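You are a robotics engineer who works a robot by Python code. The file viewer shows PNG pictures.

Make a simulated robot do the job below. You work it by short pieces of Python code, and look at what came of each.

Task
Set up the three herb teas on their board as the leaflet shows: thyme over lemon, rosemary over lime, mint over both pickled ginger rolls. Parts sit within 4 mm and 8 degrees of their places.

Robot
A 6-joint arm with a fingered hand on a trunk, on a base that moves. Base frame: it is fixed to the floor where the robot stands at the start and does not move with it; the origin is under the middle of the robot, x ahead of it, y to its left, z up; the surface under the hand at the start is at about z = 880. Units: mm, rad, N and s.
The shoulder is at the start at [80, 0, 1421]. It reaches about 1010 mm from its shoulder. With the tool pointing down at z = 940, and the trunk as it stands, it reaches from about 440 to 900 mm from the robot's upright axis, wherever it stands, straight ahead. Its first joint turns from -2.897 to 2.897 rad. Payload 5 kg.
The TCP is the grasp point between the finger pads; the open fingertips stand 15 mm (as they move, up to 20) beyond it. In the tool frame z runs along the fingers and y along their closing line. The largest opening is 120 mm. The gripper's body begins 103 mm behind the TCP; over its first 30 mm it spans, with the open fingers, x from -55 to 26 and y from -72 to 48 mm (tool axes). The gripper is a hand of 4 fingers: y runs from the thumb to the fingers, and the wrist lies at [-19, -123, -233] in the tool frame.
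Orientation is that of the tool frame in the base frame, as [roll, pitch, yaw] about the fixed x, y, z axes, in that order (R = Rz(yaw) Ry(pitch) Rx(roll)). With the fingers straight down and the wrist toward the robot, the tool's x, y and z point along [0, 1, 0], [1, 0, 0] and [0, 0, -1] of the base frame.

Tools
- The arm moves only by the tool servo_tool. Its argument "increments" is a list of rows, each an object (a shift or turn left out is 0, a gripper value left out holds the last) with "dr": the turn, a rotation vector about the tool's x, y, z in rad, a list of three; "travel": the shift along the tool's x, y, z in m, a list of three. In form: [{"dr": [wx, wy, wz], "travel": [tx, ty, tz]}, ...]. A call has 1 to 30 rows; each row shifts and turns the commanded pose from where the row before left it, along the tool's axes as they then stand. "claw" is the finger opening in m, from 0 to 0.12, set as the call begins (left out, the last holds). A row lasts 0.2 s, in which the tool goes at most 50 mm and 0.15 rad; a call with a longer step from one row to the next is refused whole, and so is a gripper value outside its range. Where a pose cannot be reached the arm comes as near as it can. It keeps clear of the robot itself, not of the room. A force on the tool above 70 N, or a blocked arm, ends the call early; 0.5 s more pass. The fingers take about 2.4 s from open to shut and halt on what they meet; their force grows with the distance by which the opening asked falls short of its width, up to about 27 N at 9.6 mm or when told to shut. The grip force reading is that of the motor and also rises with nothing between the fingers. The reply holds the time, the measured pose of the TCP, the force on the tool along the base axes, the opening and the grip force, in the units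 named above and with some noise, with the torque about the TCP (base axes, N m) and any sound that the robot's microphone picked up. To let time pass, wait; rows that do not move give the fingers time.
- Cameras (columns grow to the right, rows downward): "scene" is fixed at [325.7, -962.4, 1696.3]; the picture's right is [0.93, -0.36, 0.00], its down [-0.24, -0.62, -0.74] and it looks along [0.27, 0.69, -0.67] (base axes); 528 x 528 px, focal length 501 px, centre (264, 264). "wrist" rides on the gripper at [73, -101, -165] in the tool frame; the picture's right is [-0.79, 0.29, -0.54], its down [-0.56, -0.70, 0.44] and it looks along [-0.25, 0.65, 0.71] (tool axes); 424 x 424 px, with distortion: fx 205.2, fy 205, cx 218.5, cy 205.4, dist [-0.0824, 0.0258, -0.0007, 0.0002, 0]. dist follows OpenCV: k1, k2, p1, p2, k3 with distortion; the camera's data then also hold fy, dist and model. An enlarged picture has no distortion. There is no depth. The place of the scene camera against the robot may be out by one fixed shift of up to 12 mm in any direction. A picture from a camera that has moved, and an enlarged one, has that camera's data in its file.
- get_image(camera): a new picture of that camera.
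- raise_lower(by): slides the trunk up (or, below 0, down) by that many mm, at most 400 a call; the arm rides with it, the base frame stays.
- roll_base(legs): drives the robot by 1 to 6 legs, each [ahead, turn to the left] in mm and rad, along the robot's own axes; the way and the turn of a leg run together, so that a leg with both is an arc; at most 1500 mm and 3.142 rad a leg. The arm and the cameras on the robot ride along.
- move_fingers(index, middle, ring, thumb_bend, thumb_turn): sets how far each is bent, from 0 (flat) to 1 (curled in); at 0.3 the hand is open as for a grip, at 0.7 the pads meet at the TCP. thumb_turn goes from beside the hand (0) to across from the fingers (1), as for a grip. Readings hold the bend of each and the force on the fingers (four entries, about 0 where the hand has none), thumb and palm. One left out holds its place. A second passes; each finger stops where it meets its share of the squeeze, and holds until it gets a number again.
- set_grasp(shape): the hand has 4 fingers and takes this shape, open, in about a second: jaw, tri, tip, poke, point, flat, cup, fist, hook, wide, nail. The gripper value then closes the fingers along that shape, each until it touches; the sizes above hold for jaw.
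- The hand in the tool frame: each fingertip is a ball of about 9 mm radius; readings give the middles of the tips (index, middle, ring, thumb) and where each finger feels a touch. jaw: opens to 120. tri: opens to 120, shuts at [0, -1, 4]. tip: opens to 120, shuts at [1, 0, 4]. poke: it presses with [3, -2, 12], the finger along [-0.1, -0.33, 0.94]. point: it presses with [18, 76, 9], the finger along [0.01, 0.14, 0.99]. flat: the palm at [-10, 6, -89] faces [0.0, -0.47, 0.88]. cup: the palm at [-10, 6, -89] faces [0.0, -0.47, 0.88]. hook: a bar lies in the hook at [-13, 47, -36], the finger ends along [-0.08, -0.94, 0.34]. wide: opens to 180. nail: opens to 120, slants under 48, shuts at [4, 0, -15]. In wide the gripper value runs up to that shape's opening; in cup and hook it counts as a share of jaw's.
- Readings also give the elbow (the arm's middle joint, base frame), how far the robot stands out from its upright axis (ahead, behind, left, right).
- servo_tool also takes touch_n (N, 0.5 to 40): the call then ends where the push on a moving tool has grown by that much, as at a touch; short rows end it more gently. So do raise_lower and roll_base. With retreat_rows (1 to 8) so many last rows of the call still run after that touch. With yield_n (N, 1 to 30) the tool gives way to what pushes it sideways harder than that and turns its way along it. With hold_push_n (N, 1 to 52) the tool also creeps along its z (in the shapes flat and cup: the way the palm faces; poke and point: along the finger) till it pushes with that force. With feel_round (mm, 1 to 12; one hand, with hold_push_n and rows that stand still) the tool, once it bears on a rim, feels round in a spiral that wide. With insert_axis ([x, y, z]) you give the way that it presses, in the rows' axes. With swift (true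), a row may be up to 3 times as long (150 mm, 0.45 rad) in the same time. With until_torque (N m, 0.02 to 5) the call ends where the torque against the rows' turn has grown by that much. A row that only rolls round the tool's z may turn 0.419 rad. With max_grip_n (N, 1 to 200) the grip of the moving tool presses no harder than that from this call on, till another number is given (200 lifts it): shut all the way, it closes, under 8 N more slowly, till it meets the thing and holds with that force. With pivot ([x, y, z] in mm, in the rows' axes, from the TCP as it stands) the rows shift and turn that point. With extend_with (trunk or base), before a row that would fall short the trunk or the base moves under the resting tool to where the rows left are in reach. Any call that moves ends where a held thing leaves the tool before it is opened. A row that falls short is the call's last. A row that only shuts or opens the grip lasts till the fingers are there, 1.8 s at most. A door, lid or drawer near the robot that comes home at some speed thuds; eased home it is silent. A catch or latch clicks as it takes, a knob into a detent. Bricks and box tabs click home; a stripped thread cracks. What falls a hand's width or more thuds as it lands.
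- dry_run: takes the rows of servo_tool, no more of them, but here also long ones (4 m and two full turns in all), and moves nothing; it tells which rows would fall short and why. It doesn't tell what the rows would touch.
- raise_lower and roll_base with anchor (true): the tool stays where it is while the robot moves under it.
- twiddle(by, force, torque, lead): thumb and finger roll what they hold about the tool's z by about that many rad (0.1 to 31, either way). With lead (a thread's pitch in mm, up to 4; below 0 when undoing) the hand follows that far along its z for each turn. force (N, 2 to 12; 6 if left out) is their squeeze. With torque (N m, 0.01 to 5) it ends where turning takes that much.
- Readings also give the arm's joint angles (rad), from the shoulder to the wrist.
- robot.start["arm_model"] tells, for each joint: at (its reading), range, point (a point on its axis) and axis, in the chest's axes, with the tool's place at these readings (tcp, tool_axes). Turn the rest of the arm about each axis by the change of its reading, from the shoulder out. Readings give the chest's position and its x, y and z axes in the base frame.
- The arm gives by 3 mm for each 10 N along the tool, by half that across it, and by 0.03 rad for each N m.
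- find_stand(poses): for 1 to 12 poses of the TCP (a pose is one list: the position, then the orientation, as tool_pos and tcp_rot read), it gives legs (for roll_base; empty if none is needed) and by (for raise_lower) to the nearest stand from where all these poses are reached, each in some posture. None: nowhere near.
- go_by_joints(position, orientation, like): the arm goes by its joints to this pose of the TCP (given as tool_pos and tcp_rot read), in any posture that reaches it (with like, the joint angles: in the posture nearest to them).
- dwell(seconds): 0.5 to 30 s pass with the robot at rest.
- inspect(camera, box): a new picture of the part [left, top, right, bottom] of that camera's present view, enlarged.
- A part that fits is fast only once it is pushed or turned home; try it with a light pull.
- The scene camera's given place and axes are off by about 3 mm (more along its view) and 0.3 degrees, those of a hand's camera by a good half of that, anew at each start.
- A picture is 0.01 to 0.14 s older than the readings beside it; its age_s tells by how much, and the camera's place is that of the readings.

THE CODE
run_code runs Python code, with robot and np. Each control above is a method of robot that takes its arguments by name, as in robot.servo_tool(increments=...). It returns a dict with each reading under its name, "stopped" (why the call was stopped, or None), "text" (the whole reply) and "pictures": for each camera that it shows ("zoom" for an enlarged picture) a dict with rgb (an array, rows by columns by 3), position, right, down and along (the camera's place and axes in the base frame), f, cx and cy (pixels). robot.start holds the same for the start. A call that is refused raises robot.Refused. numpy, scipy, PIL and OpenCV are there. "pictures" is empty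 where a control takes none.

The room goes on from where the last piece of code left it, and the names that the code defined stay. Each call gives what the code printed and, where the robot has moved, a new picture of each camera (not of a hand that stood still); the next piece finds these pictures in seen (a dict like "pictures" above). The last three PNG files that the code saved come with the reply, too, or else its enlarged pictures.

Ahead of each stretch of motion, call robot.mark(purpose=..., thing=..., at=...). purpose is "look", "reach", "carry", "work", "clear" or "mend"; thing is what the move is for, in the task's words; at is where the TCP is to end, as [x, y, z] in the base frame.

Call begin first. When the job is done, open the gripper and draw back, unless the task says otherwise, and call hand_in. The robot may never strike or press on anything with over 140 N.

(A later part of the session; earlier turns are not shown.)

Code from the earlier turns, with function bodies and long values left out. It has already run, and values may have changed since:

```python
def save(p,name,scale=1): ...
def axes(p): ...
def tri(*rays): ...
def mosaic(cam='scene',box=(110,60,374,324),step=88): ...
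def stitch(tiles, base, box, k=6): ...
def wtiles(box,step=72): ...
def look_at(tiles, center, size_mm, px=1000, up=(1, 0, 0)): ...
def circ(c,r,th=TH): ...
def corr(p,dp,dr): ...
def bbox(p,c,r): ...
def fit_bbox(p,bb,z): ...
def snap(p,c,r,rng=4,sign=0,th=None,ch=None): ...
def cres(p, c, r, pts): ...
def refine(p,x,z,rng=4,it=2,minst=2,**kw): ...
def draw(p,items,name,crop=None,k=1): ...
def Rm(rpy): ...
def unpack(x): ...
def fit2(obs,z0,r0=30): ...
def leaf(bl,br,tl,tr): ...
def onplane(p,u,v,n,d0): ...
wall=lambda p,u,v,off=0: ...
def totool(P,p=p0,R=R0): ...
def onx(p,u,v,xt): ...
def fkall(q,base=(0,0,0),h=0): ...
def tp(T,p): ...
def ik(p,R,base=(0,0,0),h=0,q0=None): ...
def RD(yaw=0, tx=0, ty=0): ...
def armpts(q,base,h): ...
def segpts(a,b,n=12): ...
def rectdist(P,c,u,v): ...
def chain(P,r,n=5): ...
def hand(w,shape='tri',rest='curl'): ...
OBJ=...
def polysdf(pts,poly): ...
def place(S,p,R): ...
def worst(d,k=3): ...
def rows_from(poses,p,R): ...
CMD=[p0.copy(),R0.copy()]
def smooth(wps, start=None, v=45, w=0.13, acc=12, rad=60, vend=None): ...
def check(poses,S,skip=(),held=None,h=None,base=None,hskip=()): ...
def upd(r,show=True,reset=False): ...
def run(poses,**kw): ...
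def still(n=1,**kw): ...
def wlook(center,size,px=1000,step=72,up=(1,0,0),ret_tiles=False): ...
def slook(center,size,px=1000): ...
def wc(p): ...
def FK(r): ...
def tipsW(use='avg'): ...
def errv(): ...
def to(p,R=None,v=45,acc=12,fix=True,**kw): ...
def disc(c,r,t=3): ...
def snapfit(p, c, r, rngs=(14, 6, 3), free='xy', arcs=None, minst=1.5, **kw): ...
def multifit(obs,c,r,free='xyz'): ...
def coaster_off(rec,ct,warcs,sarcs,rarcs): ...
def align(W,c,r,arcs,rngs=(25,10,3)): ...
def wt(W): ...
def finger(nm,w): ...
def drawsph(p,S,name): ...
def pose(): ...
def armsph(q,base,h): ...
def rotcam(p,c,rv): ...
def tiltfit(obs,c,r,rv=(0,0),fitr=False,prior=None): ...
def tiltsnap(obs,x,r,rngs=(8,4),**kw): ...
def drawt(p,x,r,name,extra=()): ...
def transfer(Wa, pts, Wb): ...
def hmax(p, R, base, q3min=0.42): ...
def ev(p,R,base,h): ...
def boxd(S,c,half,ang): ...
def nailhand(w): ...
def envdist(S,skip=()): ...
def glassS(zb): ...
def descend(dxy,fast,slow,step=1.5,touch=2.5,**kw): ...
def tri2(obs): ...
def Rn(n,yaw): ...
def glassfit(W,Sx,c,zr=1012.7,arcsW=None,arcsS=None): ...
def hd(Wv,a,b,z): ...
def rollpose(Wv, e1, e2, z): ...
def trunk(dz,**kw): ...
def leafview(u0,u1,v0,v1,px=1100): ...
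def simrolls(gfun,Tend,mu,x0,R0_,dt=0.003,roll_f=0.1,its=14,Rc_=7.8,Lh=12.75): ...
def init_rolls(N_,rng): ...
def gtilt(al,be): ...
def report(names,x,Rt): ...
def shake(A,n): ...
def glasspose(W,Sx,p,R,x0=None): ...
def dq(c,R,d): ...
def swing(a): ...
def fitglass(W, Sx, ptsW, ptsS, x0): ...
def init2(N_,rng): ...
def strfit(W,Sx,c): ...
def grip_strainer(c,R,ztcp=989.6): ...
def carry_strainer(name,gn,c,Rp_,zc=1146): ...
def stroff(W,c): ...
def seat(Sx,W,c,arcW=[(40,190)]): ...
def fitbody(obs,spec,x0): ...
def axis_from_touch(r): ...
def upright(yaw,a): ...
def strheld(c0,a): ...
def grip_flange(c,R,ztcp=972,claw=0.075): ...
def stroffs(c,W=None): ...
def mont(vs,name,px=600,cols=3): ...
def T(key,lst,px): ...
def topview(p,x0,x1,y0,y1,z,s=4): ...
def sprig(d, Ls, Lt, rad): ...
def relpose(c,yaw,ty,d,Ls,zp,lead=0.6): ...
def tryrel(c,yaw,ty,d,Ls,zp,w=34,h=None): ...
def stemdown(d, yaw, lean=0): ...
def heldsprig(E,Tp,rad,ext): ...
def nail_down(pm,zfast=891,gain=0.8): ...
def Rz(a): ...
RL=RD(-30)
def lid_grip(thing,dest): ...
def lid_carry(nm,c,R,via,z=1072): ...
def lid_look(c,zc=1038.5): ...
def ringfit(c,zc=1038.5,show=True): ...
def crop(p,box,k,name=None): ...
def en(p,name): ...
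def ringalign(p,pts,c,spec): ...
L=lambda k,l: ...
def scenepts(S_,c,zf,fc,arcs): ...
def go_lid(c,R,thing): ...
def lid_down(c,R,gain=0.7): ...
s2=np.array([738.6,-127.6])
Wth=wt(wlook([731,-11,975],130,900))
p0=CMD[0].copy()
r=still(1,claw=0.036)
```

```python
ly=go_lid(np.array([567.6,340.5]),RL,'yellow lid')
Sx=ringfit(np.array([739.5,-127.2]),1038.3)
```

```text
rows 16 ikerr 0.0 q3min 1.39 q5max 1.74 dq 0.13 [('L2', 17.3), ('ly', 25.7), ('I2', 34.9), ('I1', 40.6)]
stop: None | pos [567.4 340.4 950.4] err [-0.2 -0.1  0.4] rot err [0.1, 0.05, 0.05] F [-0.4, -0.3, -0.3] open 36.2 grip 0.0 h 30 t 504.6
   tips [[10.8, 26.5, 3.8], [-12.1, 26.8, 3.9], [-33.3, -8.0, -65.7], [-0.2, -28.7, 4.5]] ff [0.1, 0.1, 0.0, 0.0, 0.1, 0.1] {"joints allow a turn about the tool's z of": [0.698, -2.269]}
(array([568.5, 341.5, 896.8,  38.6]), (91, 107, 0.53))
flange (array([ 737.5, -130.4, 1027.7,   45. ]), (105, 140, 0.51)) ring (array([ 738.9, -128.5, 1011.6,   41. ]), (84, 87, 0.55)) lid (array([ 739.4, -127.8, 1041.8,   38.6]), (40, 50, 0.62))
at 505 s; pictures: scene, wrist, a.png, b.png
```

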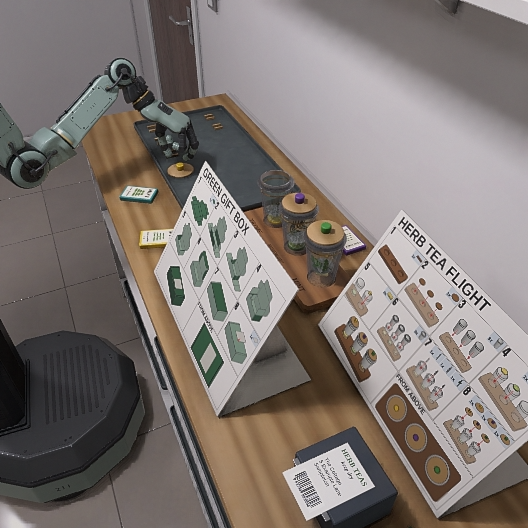

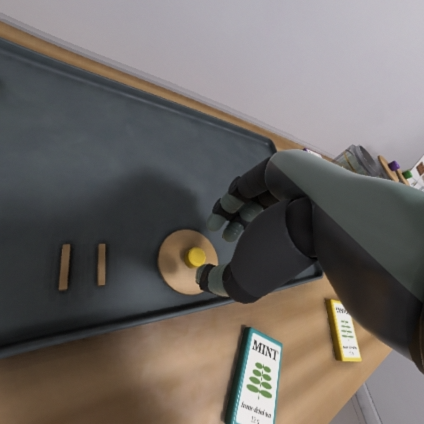

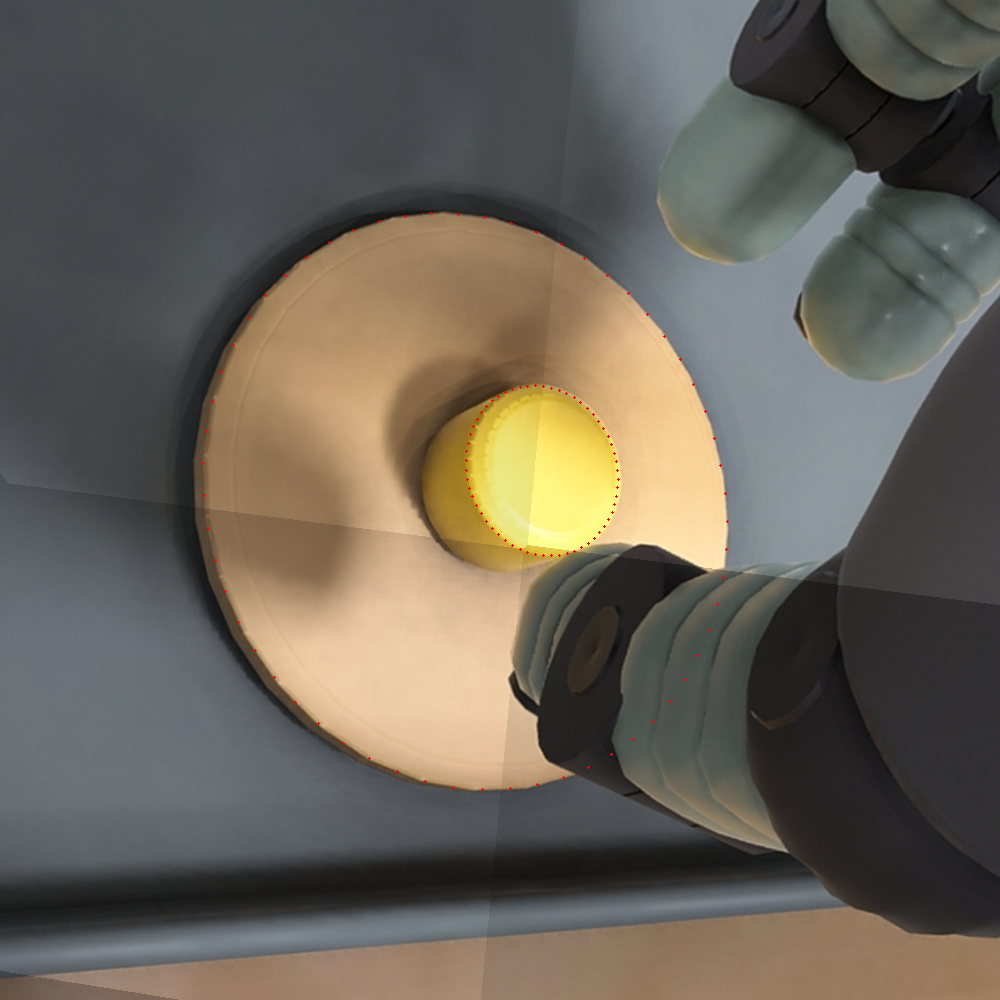

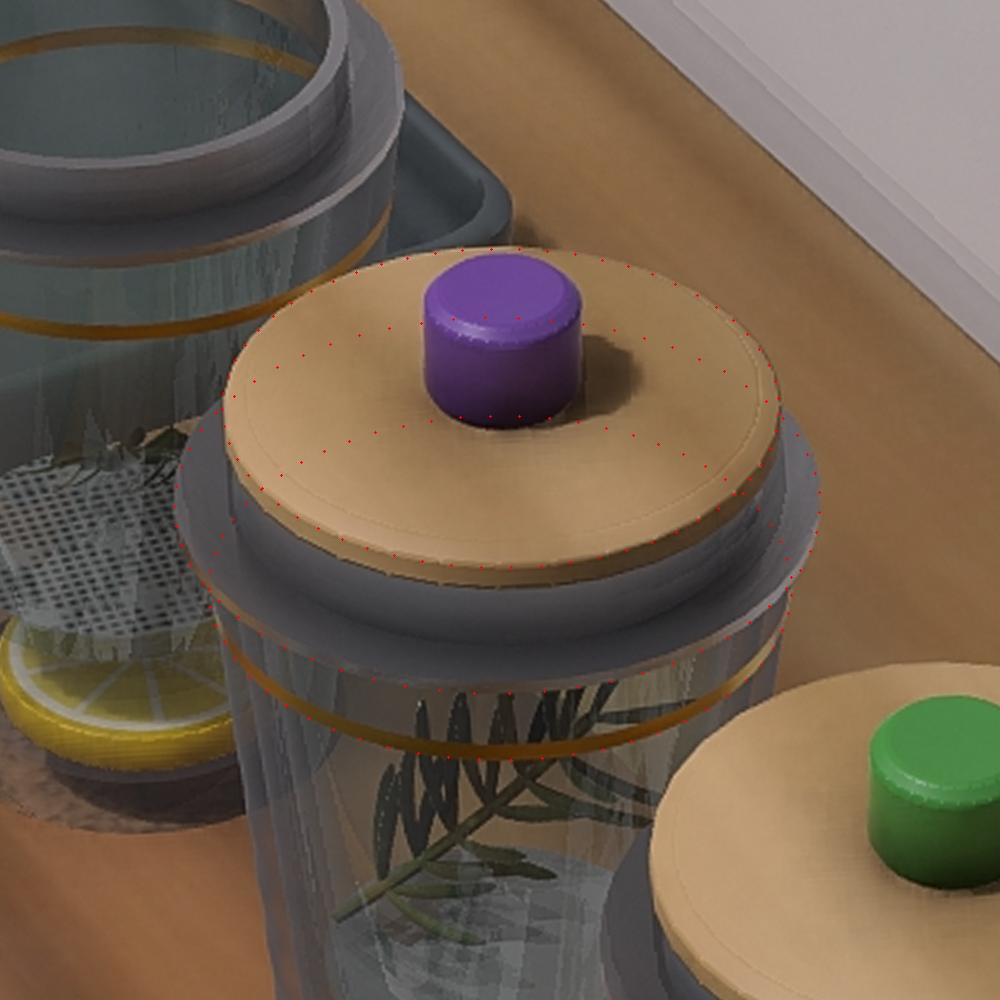

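```python
aim=(np.r_[ly,0]-RL@[0,1.0,0])[:2]
r=run(smooth([(np.r_[aim-errv()[:2]*0.5,919],RL)],v=14,acc=7,vend=4),claw=0.036)
if not r['stopped']:
    d=aim-np.array(r['tool_pos'])[:2]; print('d',d); dz=r['tool_pos'][2]-912.2
    r=descend(d*0.5 if np.abs(d).max()>1.5 else [0,0],dz-1.5,1.5,step=1.5,touch=2.5)
    print('left',aim-np.array(r['tool_pos'])[:2])
    if 909<r['tool_pos'][2]<913.8: r,W,lt=lid_grip('yellow lid',[733,-11])
```

```text
stop: None | pos [568.2 342.5 920.2] err [0.4 0.4 1.2] rot err [-0.0, 0.11, 0.05] F [0.4, 0.5, 0.8] open 36.2 grip 0.0 h 30 t 505.7
   tips [[10.8, 26.5, 3.8], [-12.1, 26.8, 3.9], [-33.3, -8.0, -65.7], [-0.2, -28.7, 4.5]] ff [0.1, 0.1, 0.0, 0.0, 0.0, 0.1] {"joints allow a turn about the tool's z of": [0.698, -2.443]}
d [-0.5 -0.5]
stop: None | pos [568.8 343.2 911.9] err [1.  1.1 0.9] rot err [0.1, 0.05, 0.05] F [-0.2, 0.5, -0.7] open 36.2 grip 0.1 h 30 t 506.7
   tips [[10.8, 26.5, 3.8], [-12.1, 26.8, 3.9], [-33.3, -8.0, -65.7], [-0.2, -28.7, 4.5]] ff [0.0, 0.0, 0.0, 0.0, 0.0, 0.1] {"joints allow a turn about the tool's z of": [0.873, -2.618]}
left [-1.1 -1.2]
stop: None | pos [568.8 343.2 912. ] err [1.  1.1 1. ] rot err [0.1, 0.05, 0.05] F [1.1, -0.4, 0.3] open 17.6 grip 6.3 h 30 t 508.0
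   tips [[11.0, 17.3, 4.7], [-11.5, 17.4, 4.4], [-32.5, -7.8, -72.1], [-0.4, -16.5, 2.9]] ff [1.7, 1.7, 0.0, 0.0, 3.7, 0.0] {'mean force': [0.06, -0.08, 0.2], 'touch': [[7.1, 11.5, 4.6], [-7.2, 9.9, 4.0], None, [0.8, -8.3, 3.2]], "joints allow a turn about the tool's z of": [0.873, -2.618]}
stop: None | pos [568.1 341.3 944.4] err [ 0.3 -0.8  1.4] rot err [0.1, 0.05, 0.05] F [0.0, -0.3, 0.0] open 17.9 grip 6.0 h 30 t 509.2
   tips [[11.0, 17.3, 4.7], [-11.5, 17.4, 4.4], [-33.4, -4.3, -77.8], [-0.5, -16.0, 2.9]] ff [2.0, 2.0, 0.0, 0.1, 4.3, 0.0] {'touch': [[7.5, 11.1, 4.0], [-6.3, 10.7, 4.1], None, [1.6, -8.8, 3.0]], "joints allow a turn about the tool's z of": [0.698, -2.443]}
lid in tool [ 0.2 -0.  13.4] (68, 100, 0.81)
at 509 s; pictures: scene, wrist, a.png
```

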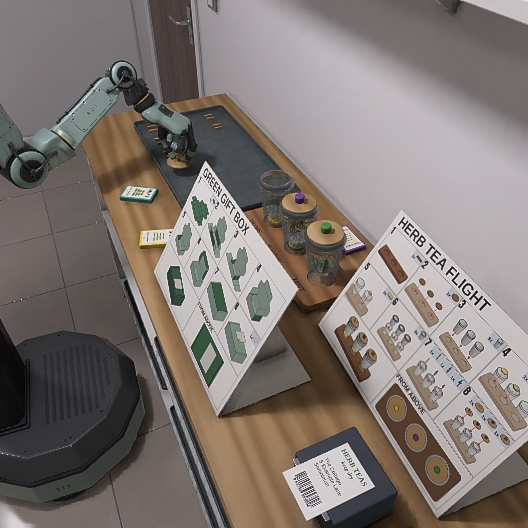

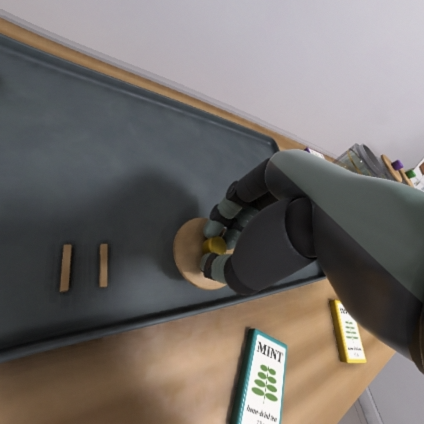

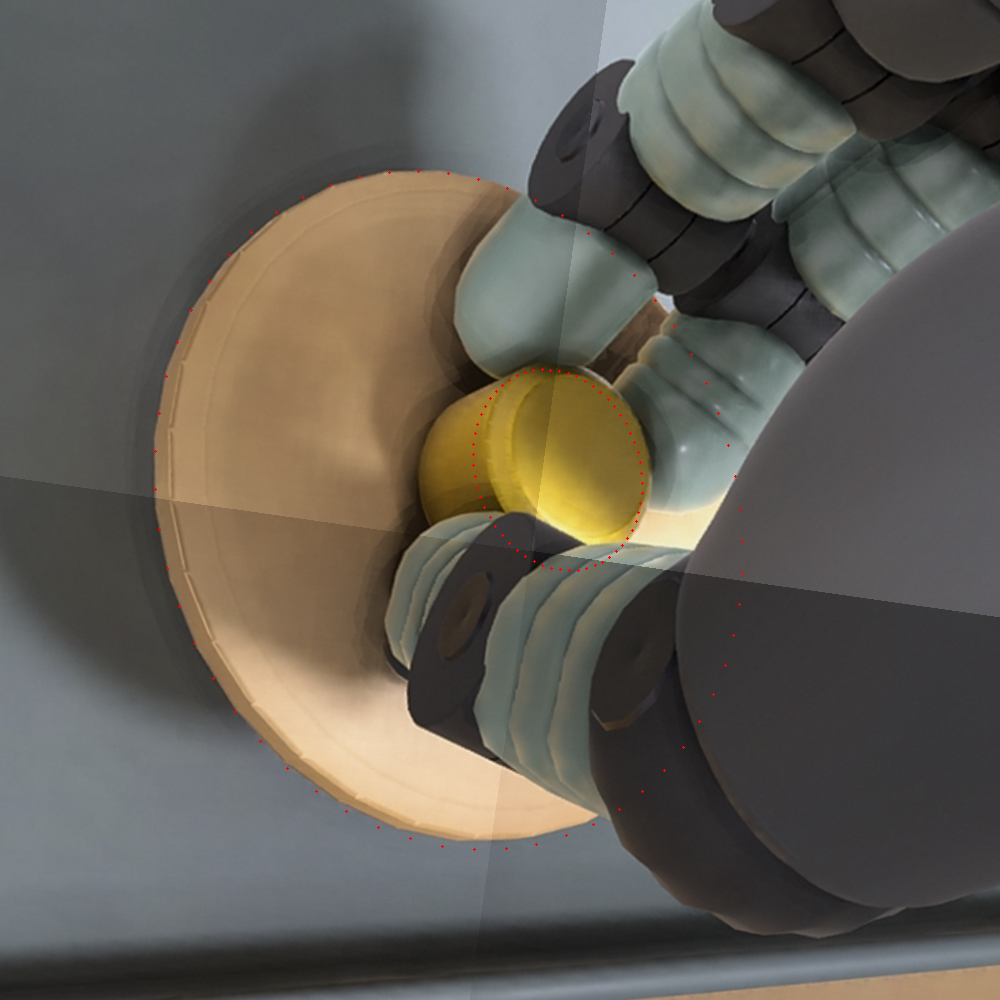

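```python
s1=np.array([731.0,-10.8]); LT=np.array([-0.6,1.4,15.8])
r=lid_carry('ly',s1,RL,[(590,305,1010),(680,120,1090)],z=1069)
if r is not None: W,Sx=lid_look(s1,1038.5)
```

```text
rows 14 ikerr 0.0 q3min 1.60 q5max 1.77 dq 0.09 [('held-I1', 7.9), ('held-G1', 19.6), ('I1', 20.4), ('G1', 32.9)]
stop: None | pos [ 730.4  -11.6 1069.8] err [ 0.3 -2.   0.8] rot err [0.1, 0.05, 0.05] F [-0.4, 0.7, 0.0] open 17.3 grip 6.0 h 30 t 512.4
   tips [[11.0, 17.3, 4.7], [-12.1, 15.9, 4.5], [-33.4, -4.3, -77.8], [0.5, -16.7, 3.2]] ff [2.9, 1.8, 0.0, 0.0, 4.0, 0.1] {'touch': [[7.3, 10.8, 3.9], [-6.7, 10.4, 4.2], None, [0.9, -9.7, 2.5]], "joints allow a turn about the tool's z of": [1.745, -1.92]}
lid [ 731.3  -12.8 1054. ]
at 512 s; pictures: scene, wrist, a.png, b.png
```

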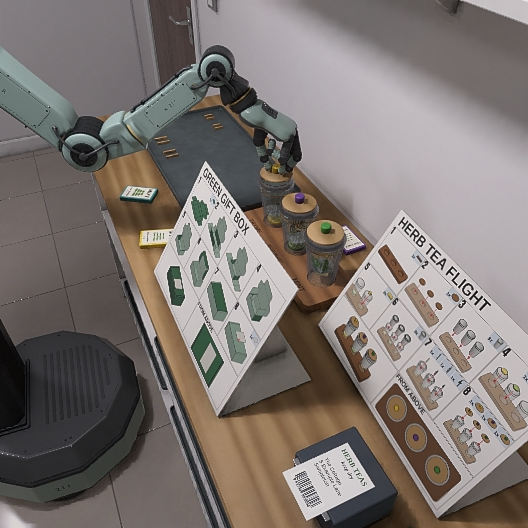

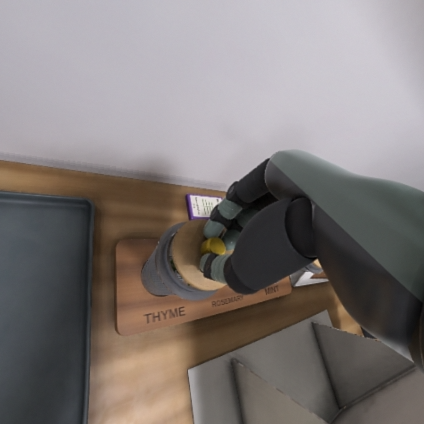

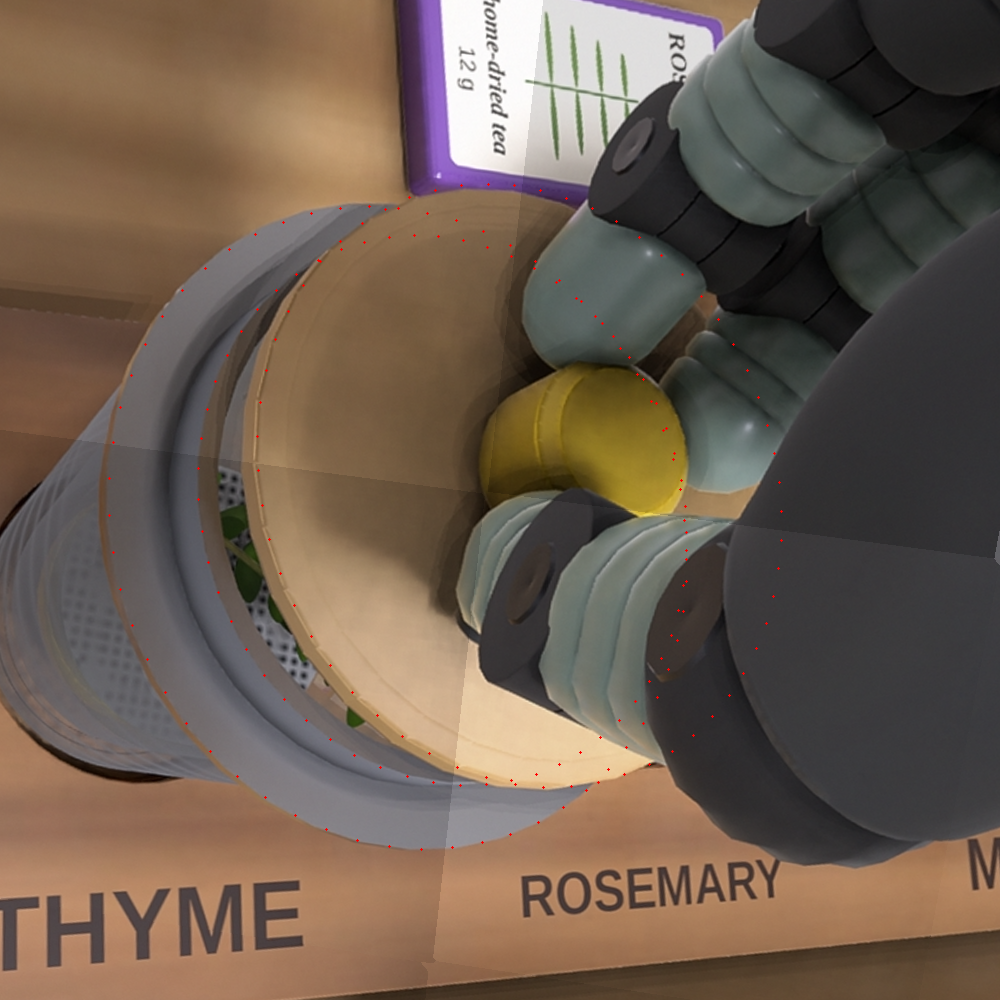

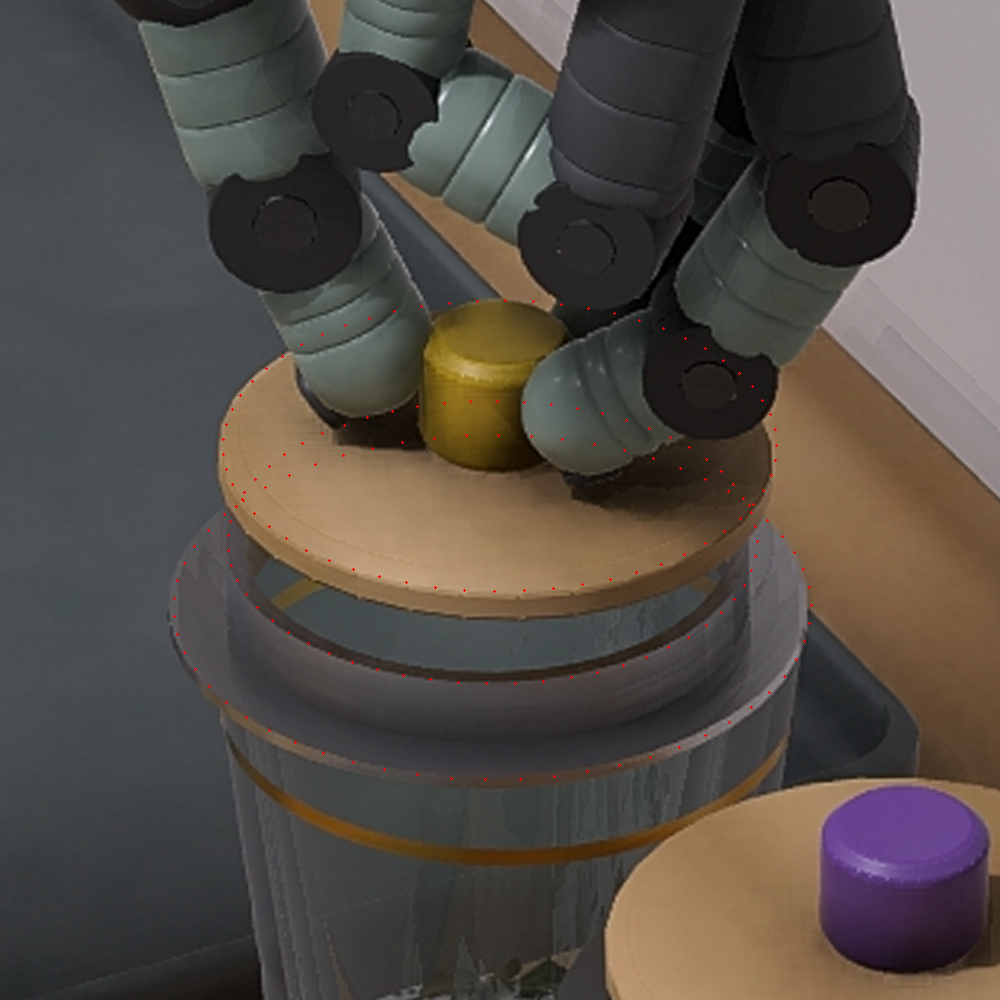

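```python
r=descend([0.4,1.3],6,12,step=1.5,touch=1.5)
if r['stopped'] and r['tool_pos'][2]<1057.5:
    ringfit(np.array([732.5,-10.8]),1038.3,show=False)
    p0=CMD[0].copy(); L_=p0+CMD[1]@LT; d=np.array([733.3,-10.8])-L_[:2]; print('lid',L_,'d',d); d=np.clip(d*0.8,-2,2)
    r=run([(p0+np.r_[d*0.5,-0.1],CMD[1]),(p0+np.r_[d,-0.2],CMD[1])])
W,Sx=lid_look(np.array([733.3,-10.7]),1038.5); ringfit(np.array([732.5,-10.8]),1038.3,show=False);
```

```text
stop: stopped in row 8: the force on the tool changed by as much as was asked; the commanded pose now lies on the row's line, as far along as the tool got | pos [ 731.7   -7.6 1058.4] err [0. 0. 0.] rot err [0.0, 0.0, 0.0] F [0.2, -0.5, 0.3] open 17.2 grip 6.2 h 32 t 514.6
   tips [[11.0, 17.3, 4.7], [-12.1, 15.9, 4.5], [-33.4, -4.3, -77.8], [0.5, -16.7, 3.2]] ff [2.9, 1.8, 0.0, 0.0, 4.2, 0.0] {'touch': [[7.4, 10.7, 4.3], [-7.0, 10.7, 3.7], None, [0.6, -9.4, 2.2]], "joints allow a turn about the tool's z of": [1.745, -1.92], 'stopped in row 8': "the force on the tool changed by as much as was asked; the commanded pose now lies on the row's line, as far along as the tool got"}
lid [ 732.6   -8.8 1042.6]
flange (array([ 731.4,   -9.3, 1027.7,   45. ]), (124, 140, 0.57)) ring (array([ 733. ,  -12.3, 1011.6,   41. ]), (74, 87, 0.56)) lid (array([ 732. ,   -8.9, 1041.8,   38.6]), (42, 50, 0.54))
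at 515 s; pictures: scene, wrist, a.png, b.png
```

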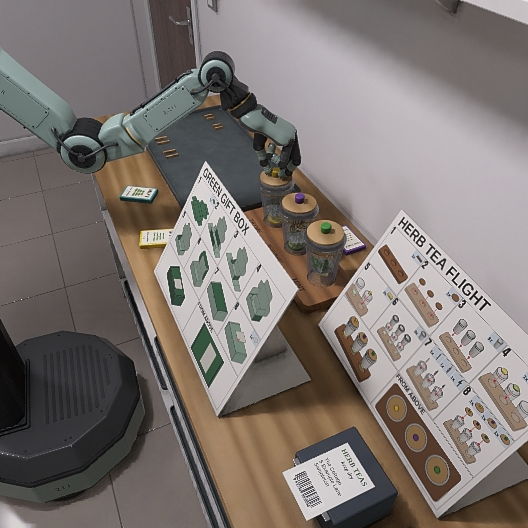

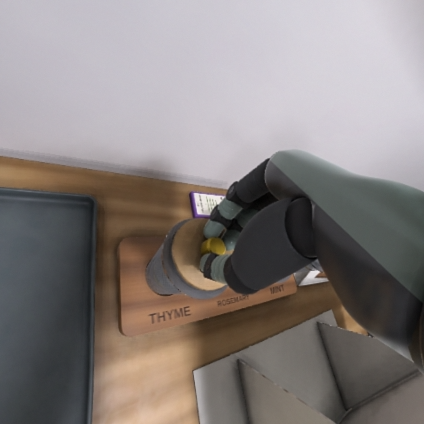

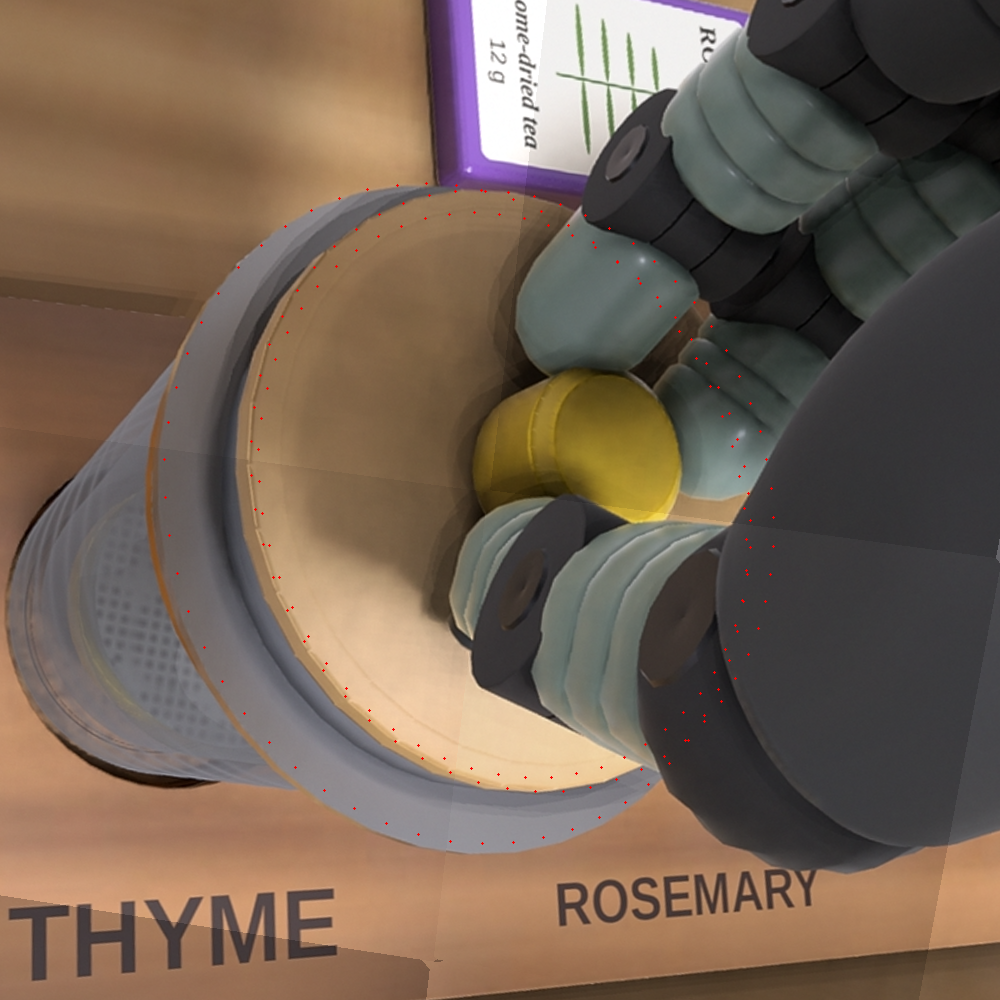

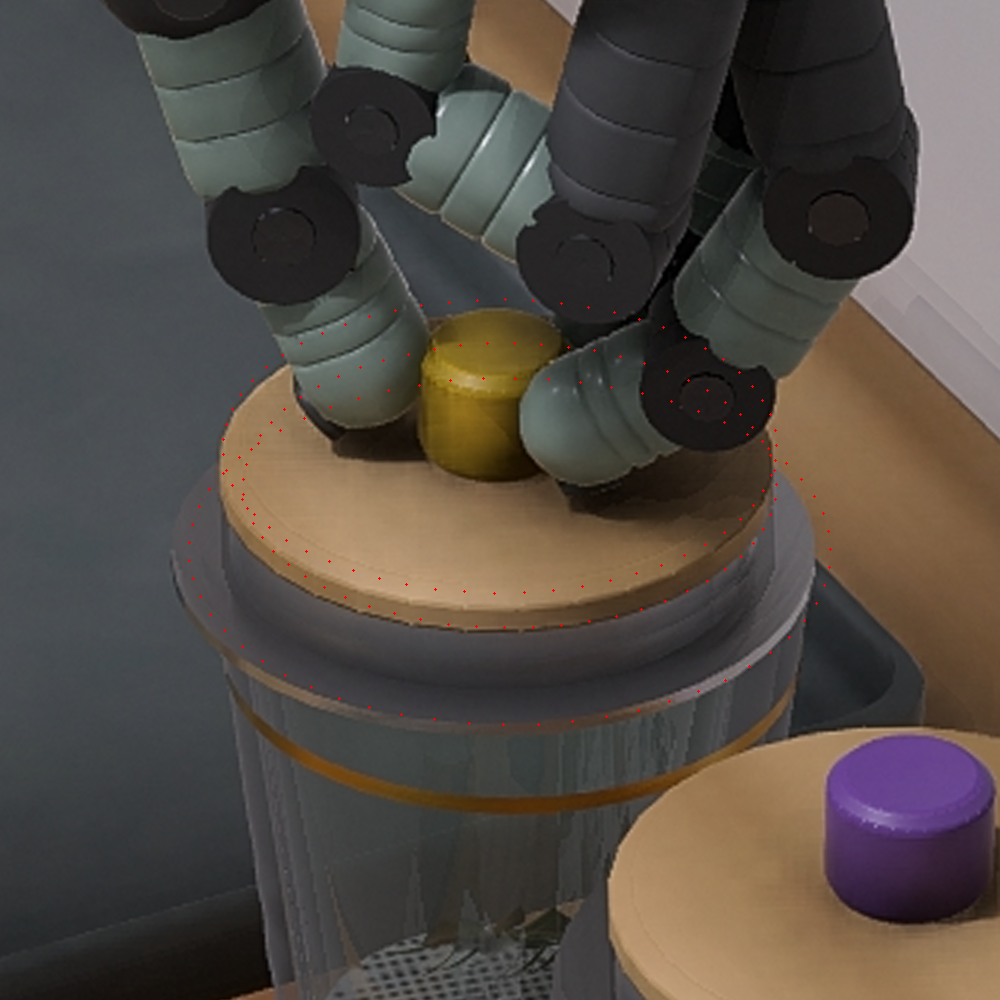

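```python
Sx=ringfit((733,-10),1038.3)
save(slook([740,-128,985],400,1100),'a.png') if True else None
```

```text
flange (array([ 731.4,   -9.3, 1027.7,   45. ]), (123, 140, 0.55)) ring (array([ 734.5,   -8.8, 1011.6,   41. ]), (86, 87, 0.47)) lid (array([ 732. ,   -9. , 1041.8,   38.6]), (42, 50, 0.52))
at 515 s; pictures: b.png, a.png
```

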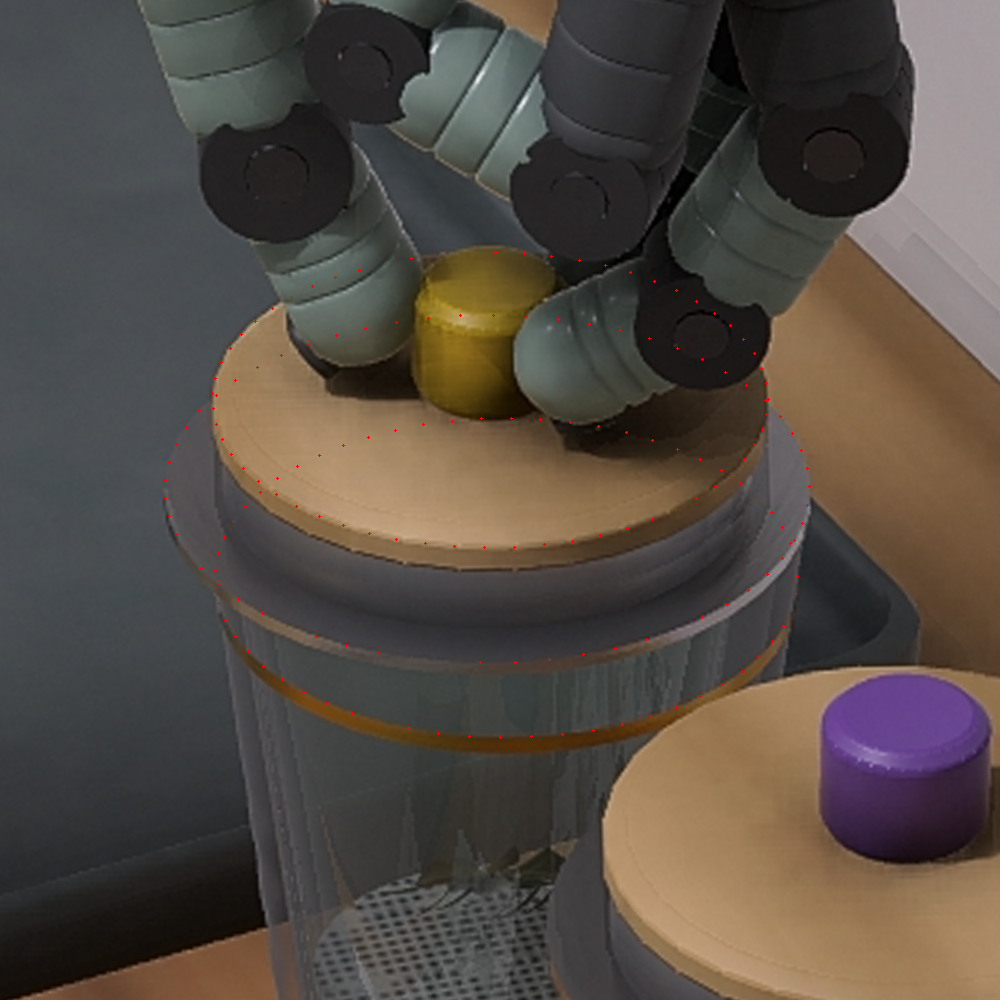

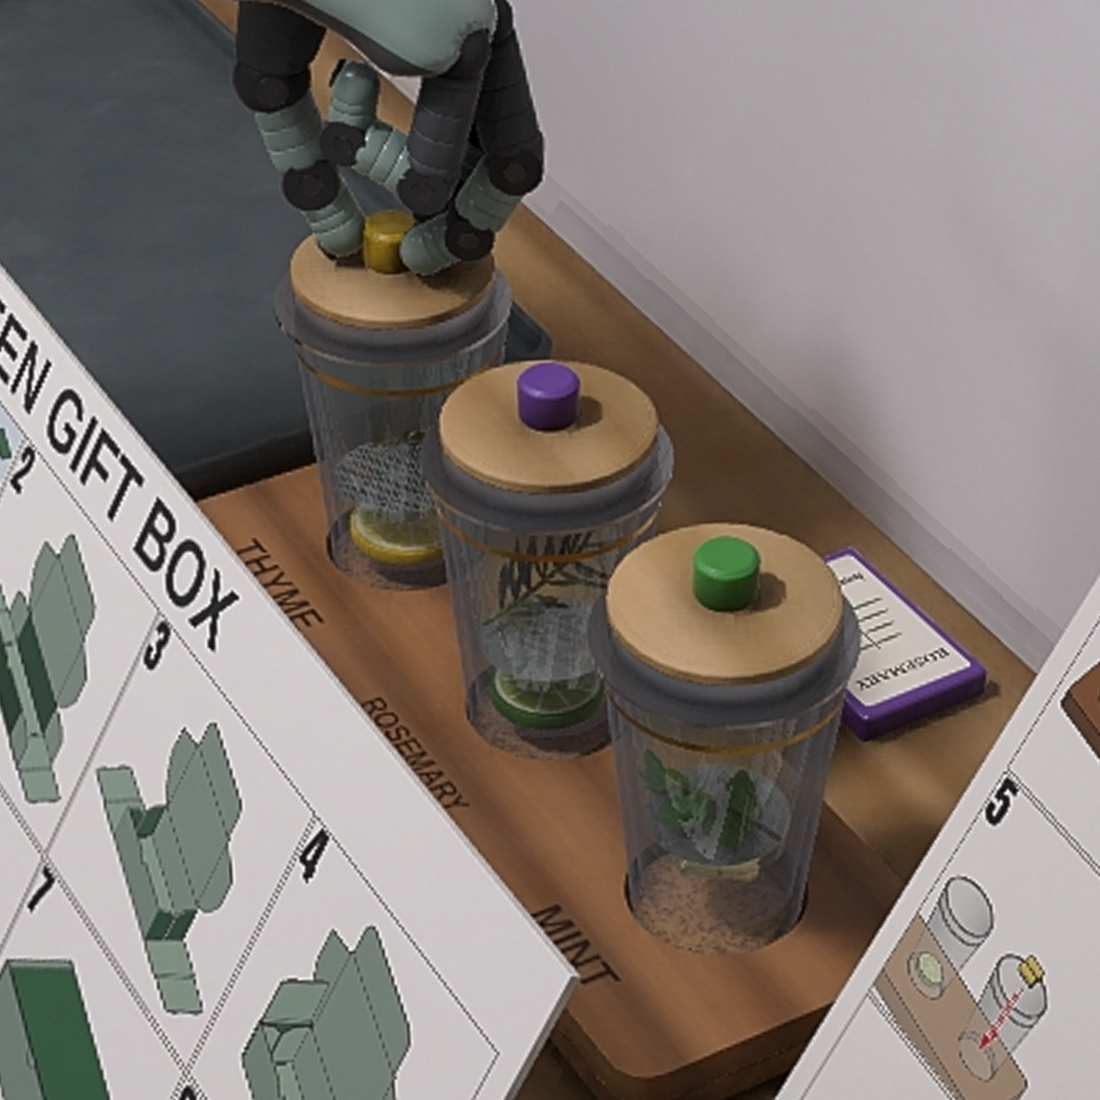

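```python
p=CMD[0]+np.array([1.4,-0.7,0])
robot.mark(purpose='carry',thing='yellow lid on the thyme glass',at=[float(v) for v in p])
r=run([(p.copy(),CMD[1].copy())])
Sx=ringfit((733,-10),1038.3)
```

```text
stop: None | pos [ 733.4   -8.9 1059.3] err [ 0.3 -0.6  0.9] rot err [0.0, 0.0, 0.0] F [-0.6, 0.0, 1.0] open 17.2 grip 6.1 h 32 t 515.1
   tips [[11.0, 17.3, 4.7], [-12.1, 15.9, 4.5], [-33.4, -4.3, -77.8], [0.5, -16.7, 3.2]] ff [2.9, 1.8, 0.0, 0.0, 4.2, 0.0] {'touch': [[7.5, 11.0, 4.4], [-6.3, 9.8, 3.7], None, [1.3, -9.0, 2.9]], "joints allow a turn about the tool's z of": [1.745, -1.92]}
flange (array([ 732.1,   -9.4, 1027.7,   45. ]), (121, 140, 0.6)) ring (array([ 734.7,   -8.9, 1011.6,   41. ]), (86, 87, 0.49)) lid (array([ 732.8,   -9.2, 1041.8,   38.6]), (46, 50, 0.48))
at 515 s; pictures: scene, wrist, b.png
```

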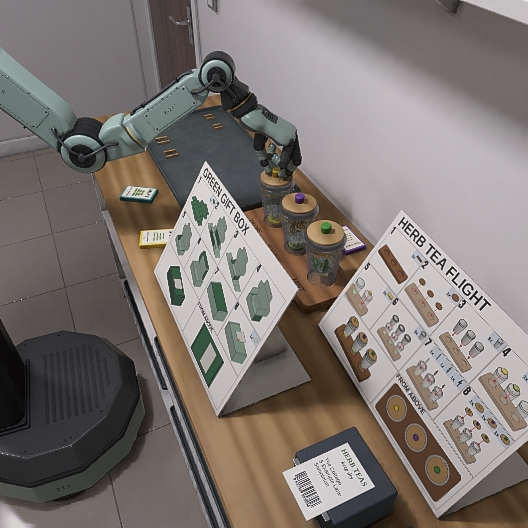

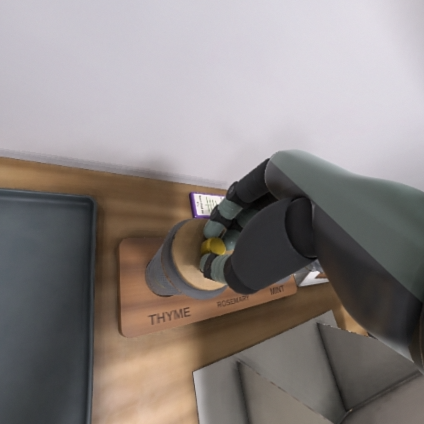

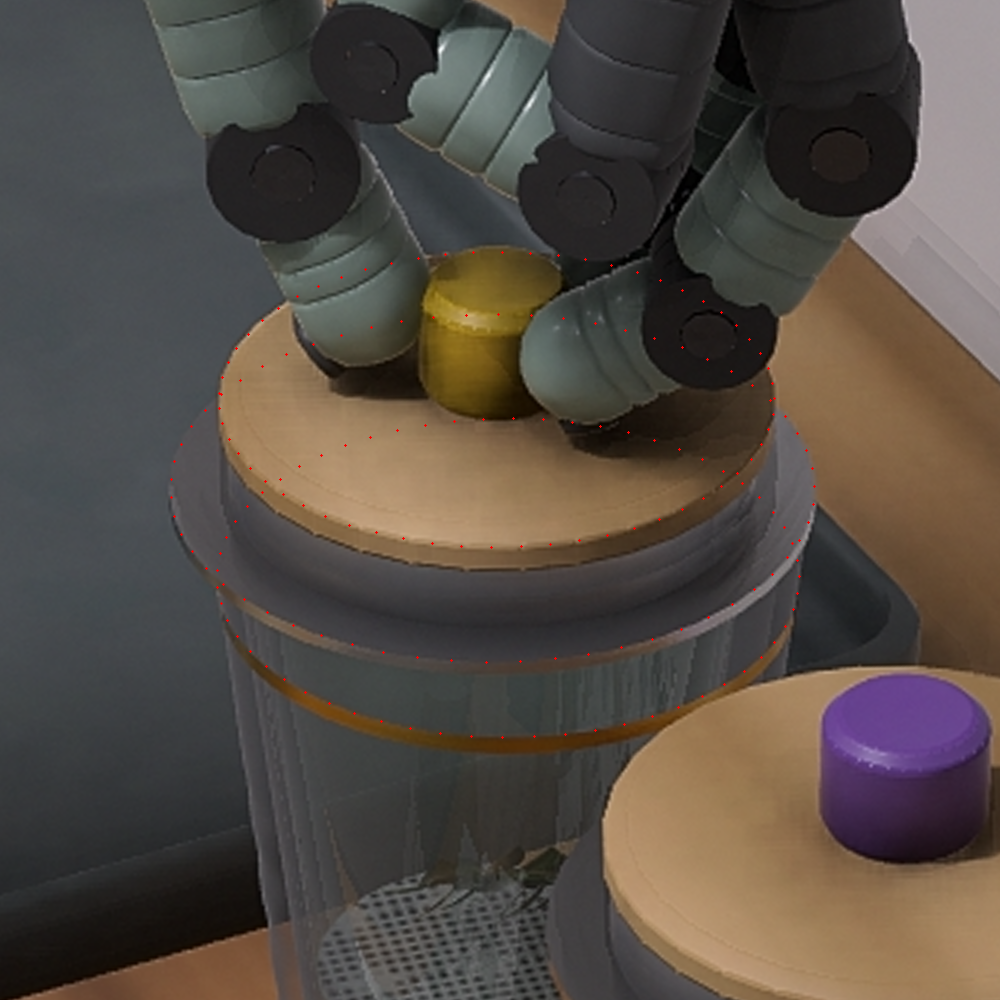

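```python
R0=CMD[1].copy(); p0=CMD[0].copy()
OBJ['L1']=['l',732.5,-9.5,1033]
end=np.array([630.,130.,1150.])
P=smooth([(p0+[0,0,70],R0),(end,R0)],v=40,acc=9,rad=30)
ok,cl=check(P[4:],hand(36,'tri'))
print(ok,cl,[np.round(p[0],0).tolist() for p in P])
```

```text
rows 7 ikerr 0.0 q3min 1.76 q5max 1.99 dq 0.23 [('L1', 60.5), ('I1', 82.6), ('G1', 93.9), ('shelf', 108.8)]
True 60.486258549344484 [[733.0, -8.0, 1065.0], [733.0, -8.0, 1079.0], [733.0, -8.0, 1101.0], [728.0, -1.0, 1124.0], [710.0, 23.0, 1133.0], [689.0, 51.0, 1138.0], [668.0, 79.0, 1142.0], [651.0, 101.0, 1146.0], [639.0, 117.0, 1148.0], [632.0, 127.0, 1150.0], [630.0, 130.0, 1150.0]]
at 515 s; pictures: none, as the robot has not moved
```

```python
robot.mark(purpose='clear',thing='yellow lid on the thyme glass',at=[float(v) for v in end])
r=still(1,claw=0.036)
if not r['stopped']:
    r=run(P)
print(r['stopped'])
```

```text
stop: None | pos [ 733.6   -9.  1059.1] err [ 0.5 -0.7  0.7] rot err [0.0, 0.0, 0.0] F [-0.2, -0.1, -0.6] open 36.8 grip 0.1 h 32 t 516.8
   tips [[10.8, 27.1, 4.1], [-10.5, 27.5, 3.3], [-32.5, -8.0, -65.8], [-0.1, -28.1, 3.5]] ff [0.0, 0.0, 0.0, 0.0, 0.1, 0.0] {'mean force': [-0.06, 0.23, 0.03], "joints allow a turn about the tool's z of": [1.745, -1.92]}
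stop: None | pos [ 630.8  130.5 1147.1] err [ 0.8  0.5 -2.9] rot err [0.0, 0.0, -0.0] F [0.4, 0.2, 0.2] open 36.9 grip 0.0 h 32 t 519.5
   tips [[10.8, 27.1, 4.1], [-10.5, 27.5, 3.3], [-33.5, -7.7, -65.2], [-0.1, -28.1, 3.5]] ff [0.0, 0.0, 0.1, 0.0, 0.1, 0.0] {"joints allow a turn about the tool's z of": [0.175, -1.047]}
None
at 519 s; pictures: scene, wrist
```

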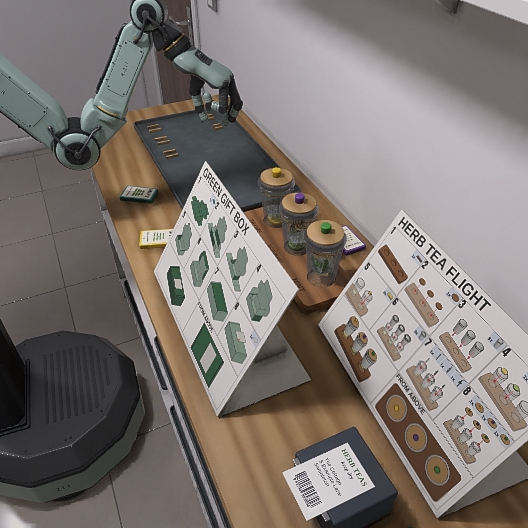

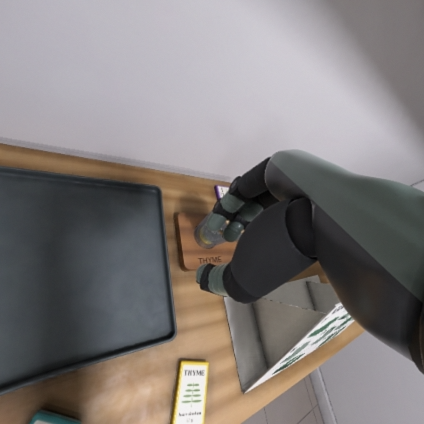

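```python
save(slook([740,-128,985],400,1100),'a.png')
for c,z in (((733,-10),1038.3),((739.5,-127),1038.3),((747.5,-245),1039.8)):
    ringfit(c,z,show=False)
z=robot.inspect(camera='scene',box=[318,205,528,415])
from PIL import Image
Image.fromarray(z['pictures']['zoom']['rgb']).resize((1100,1100),Image.LANCZOS).save('b.png')
z=robot.inspect(camera='scene',box=[360,330,528,498])
Image.fromarray(z['pictures']['zoom']['rgb']).resize((1100,1100),Image.LANCZOS).save('c.png')
```

```text
flange (array([ 732. ,   -9.5, 1027.7,   45. ]), (119, 140, 0.54)) ring (array([ 734.2,   -8.9, 1011.6,   41. ]), (86, 87, 0.33)) lid (array([ 732.6,   -9.6, 1041.8,   38.6]), (40, 50, 0.57))
flange (array([ 737.5, -130.4, 1027.7,   45. ]), (110, 140, 0.54)) ring (array([ 738.9, -128.5, 1011.6,   41. ]), (84, 87, 0.57)) lid (array([ 739.3, -127.8, 1041.8,   38.6]), (36, 50, 0.58))
flange (array([ 745.1, -247.8, 1029.2,   45. ]), (83, 140, 0.84)) ring (array([ 747. , -246.1, 1011.6,   41. ]), (82, 87, 0.5)) lid (array([ 745.8, -245.8, 1043.3,   38.6]), (31, 50, 0.75))
at 519 s; pictures: a.png, b.png, c.png
```

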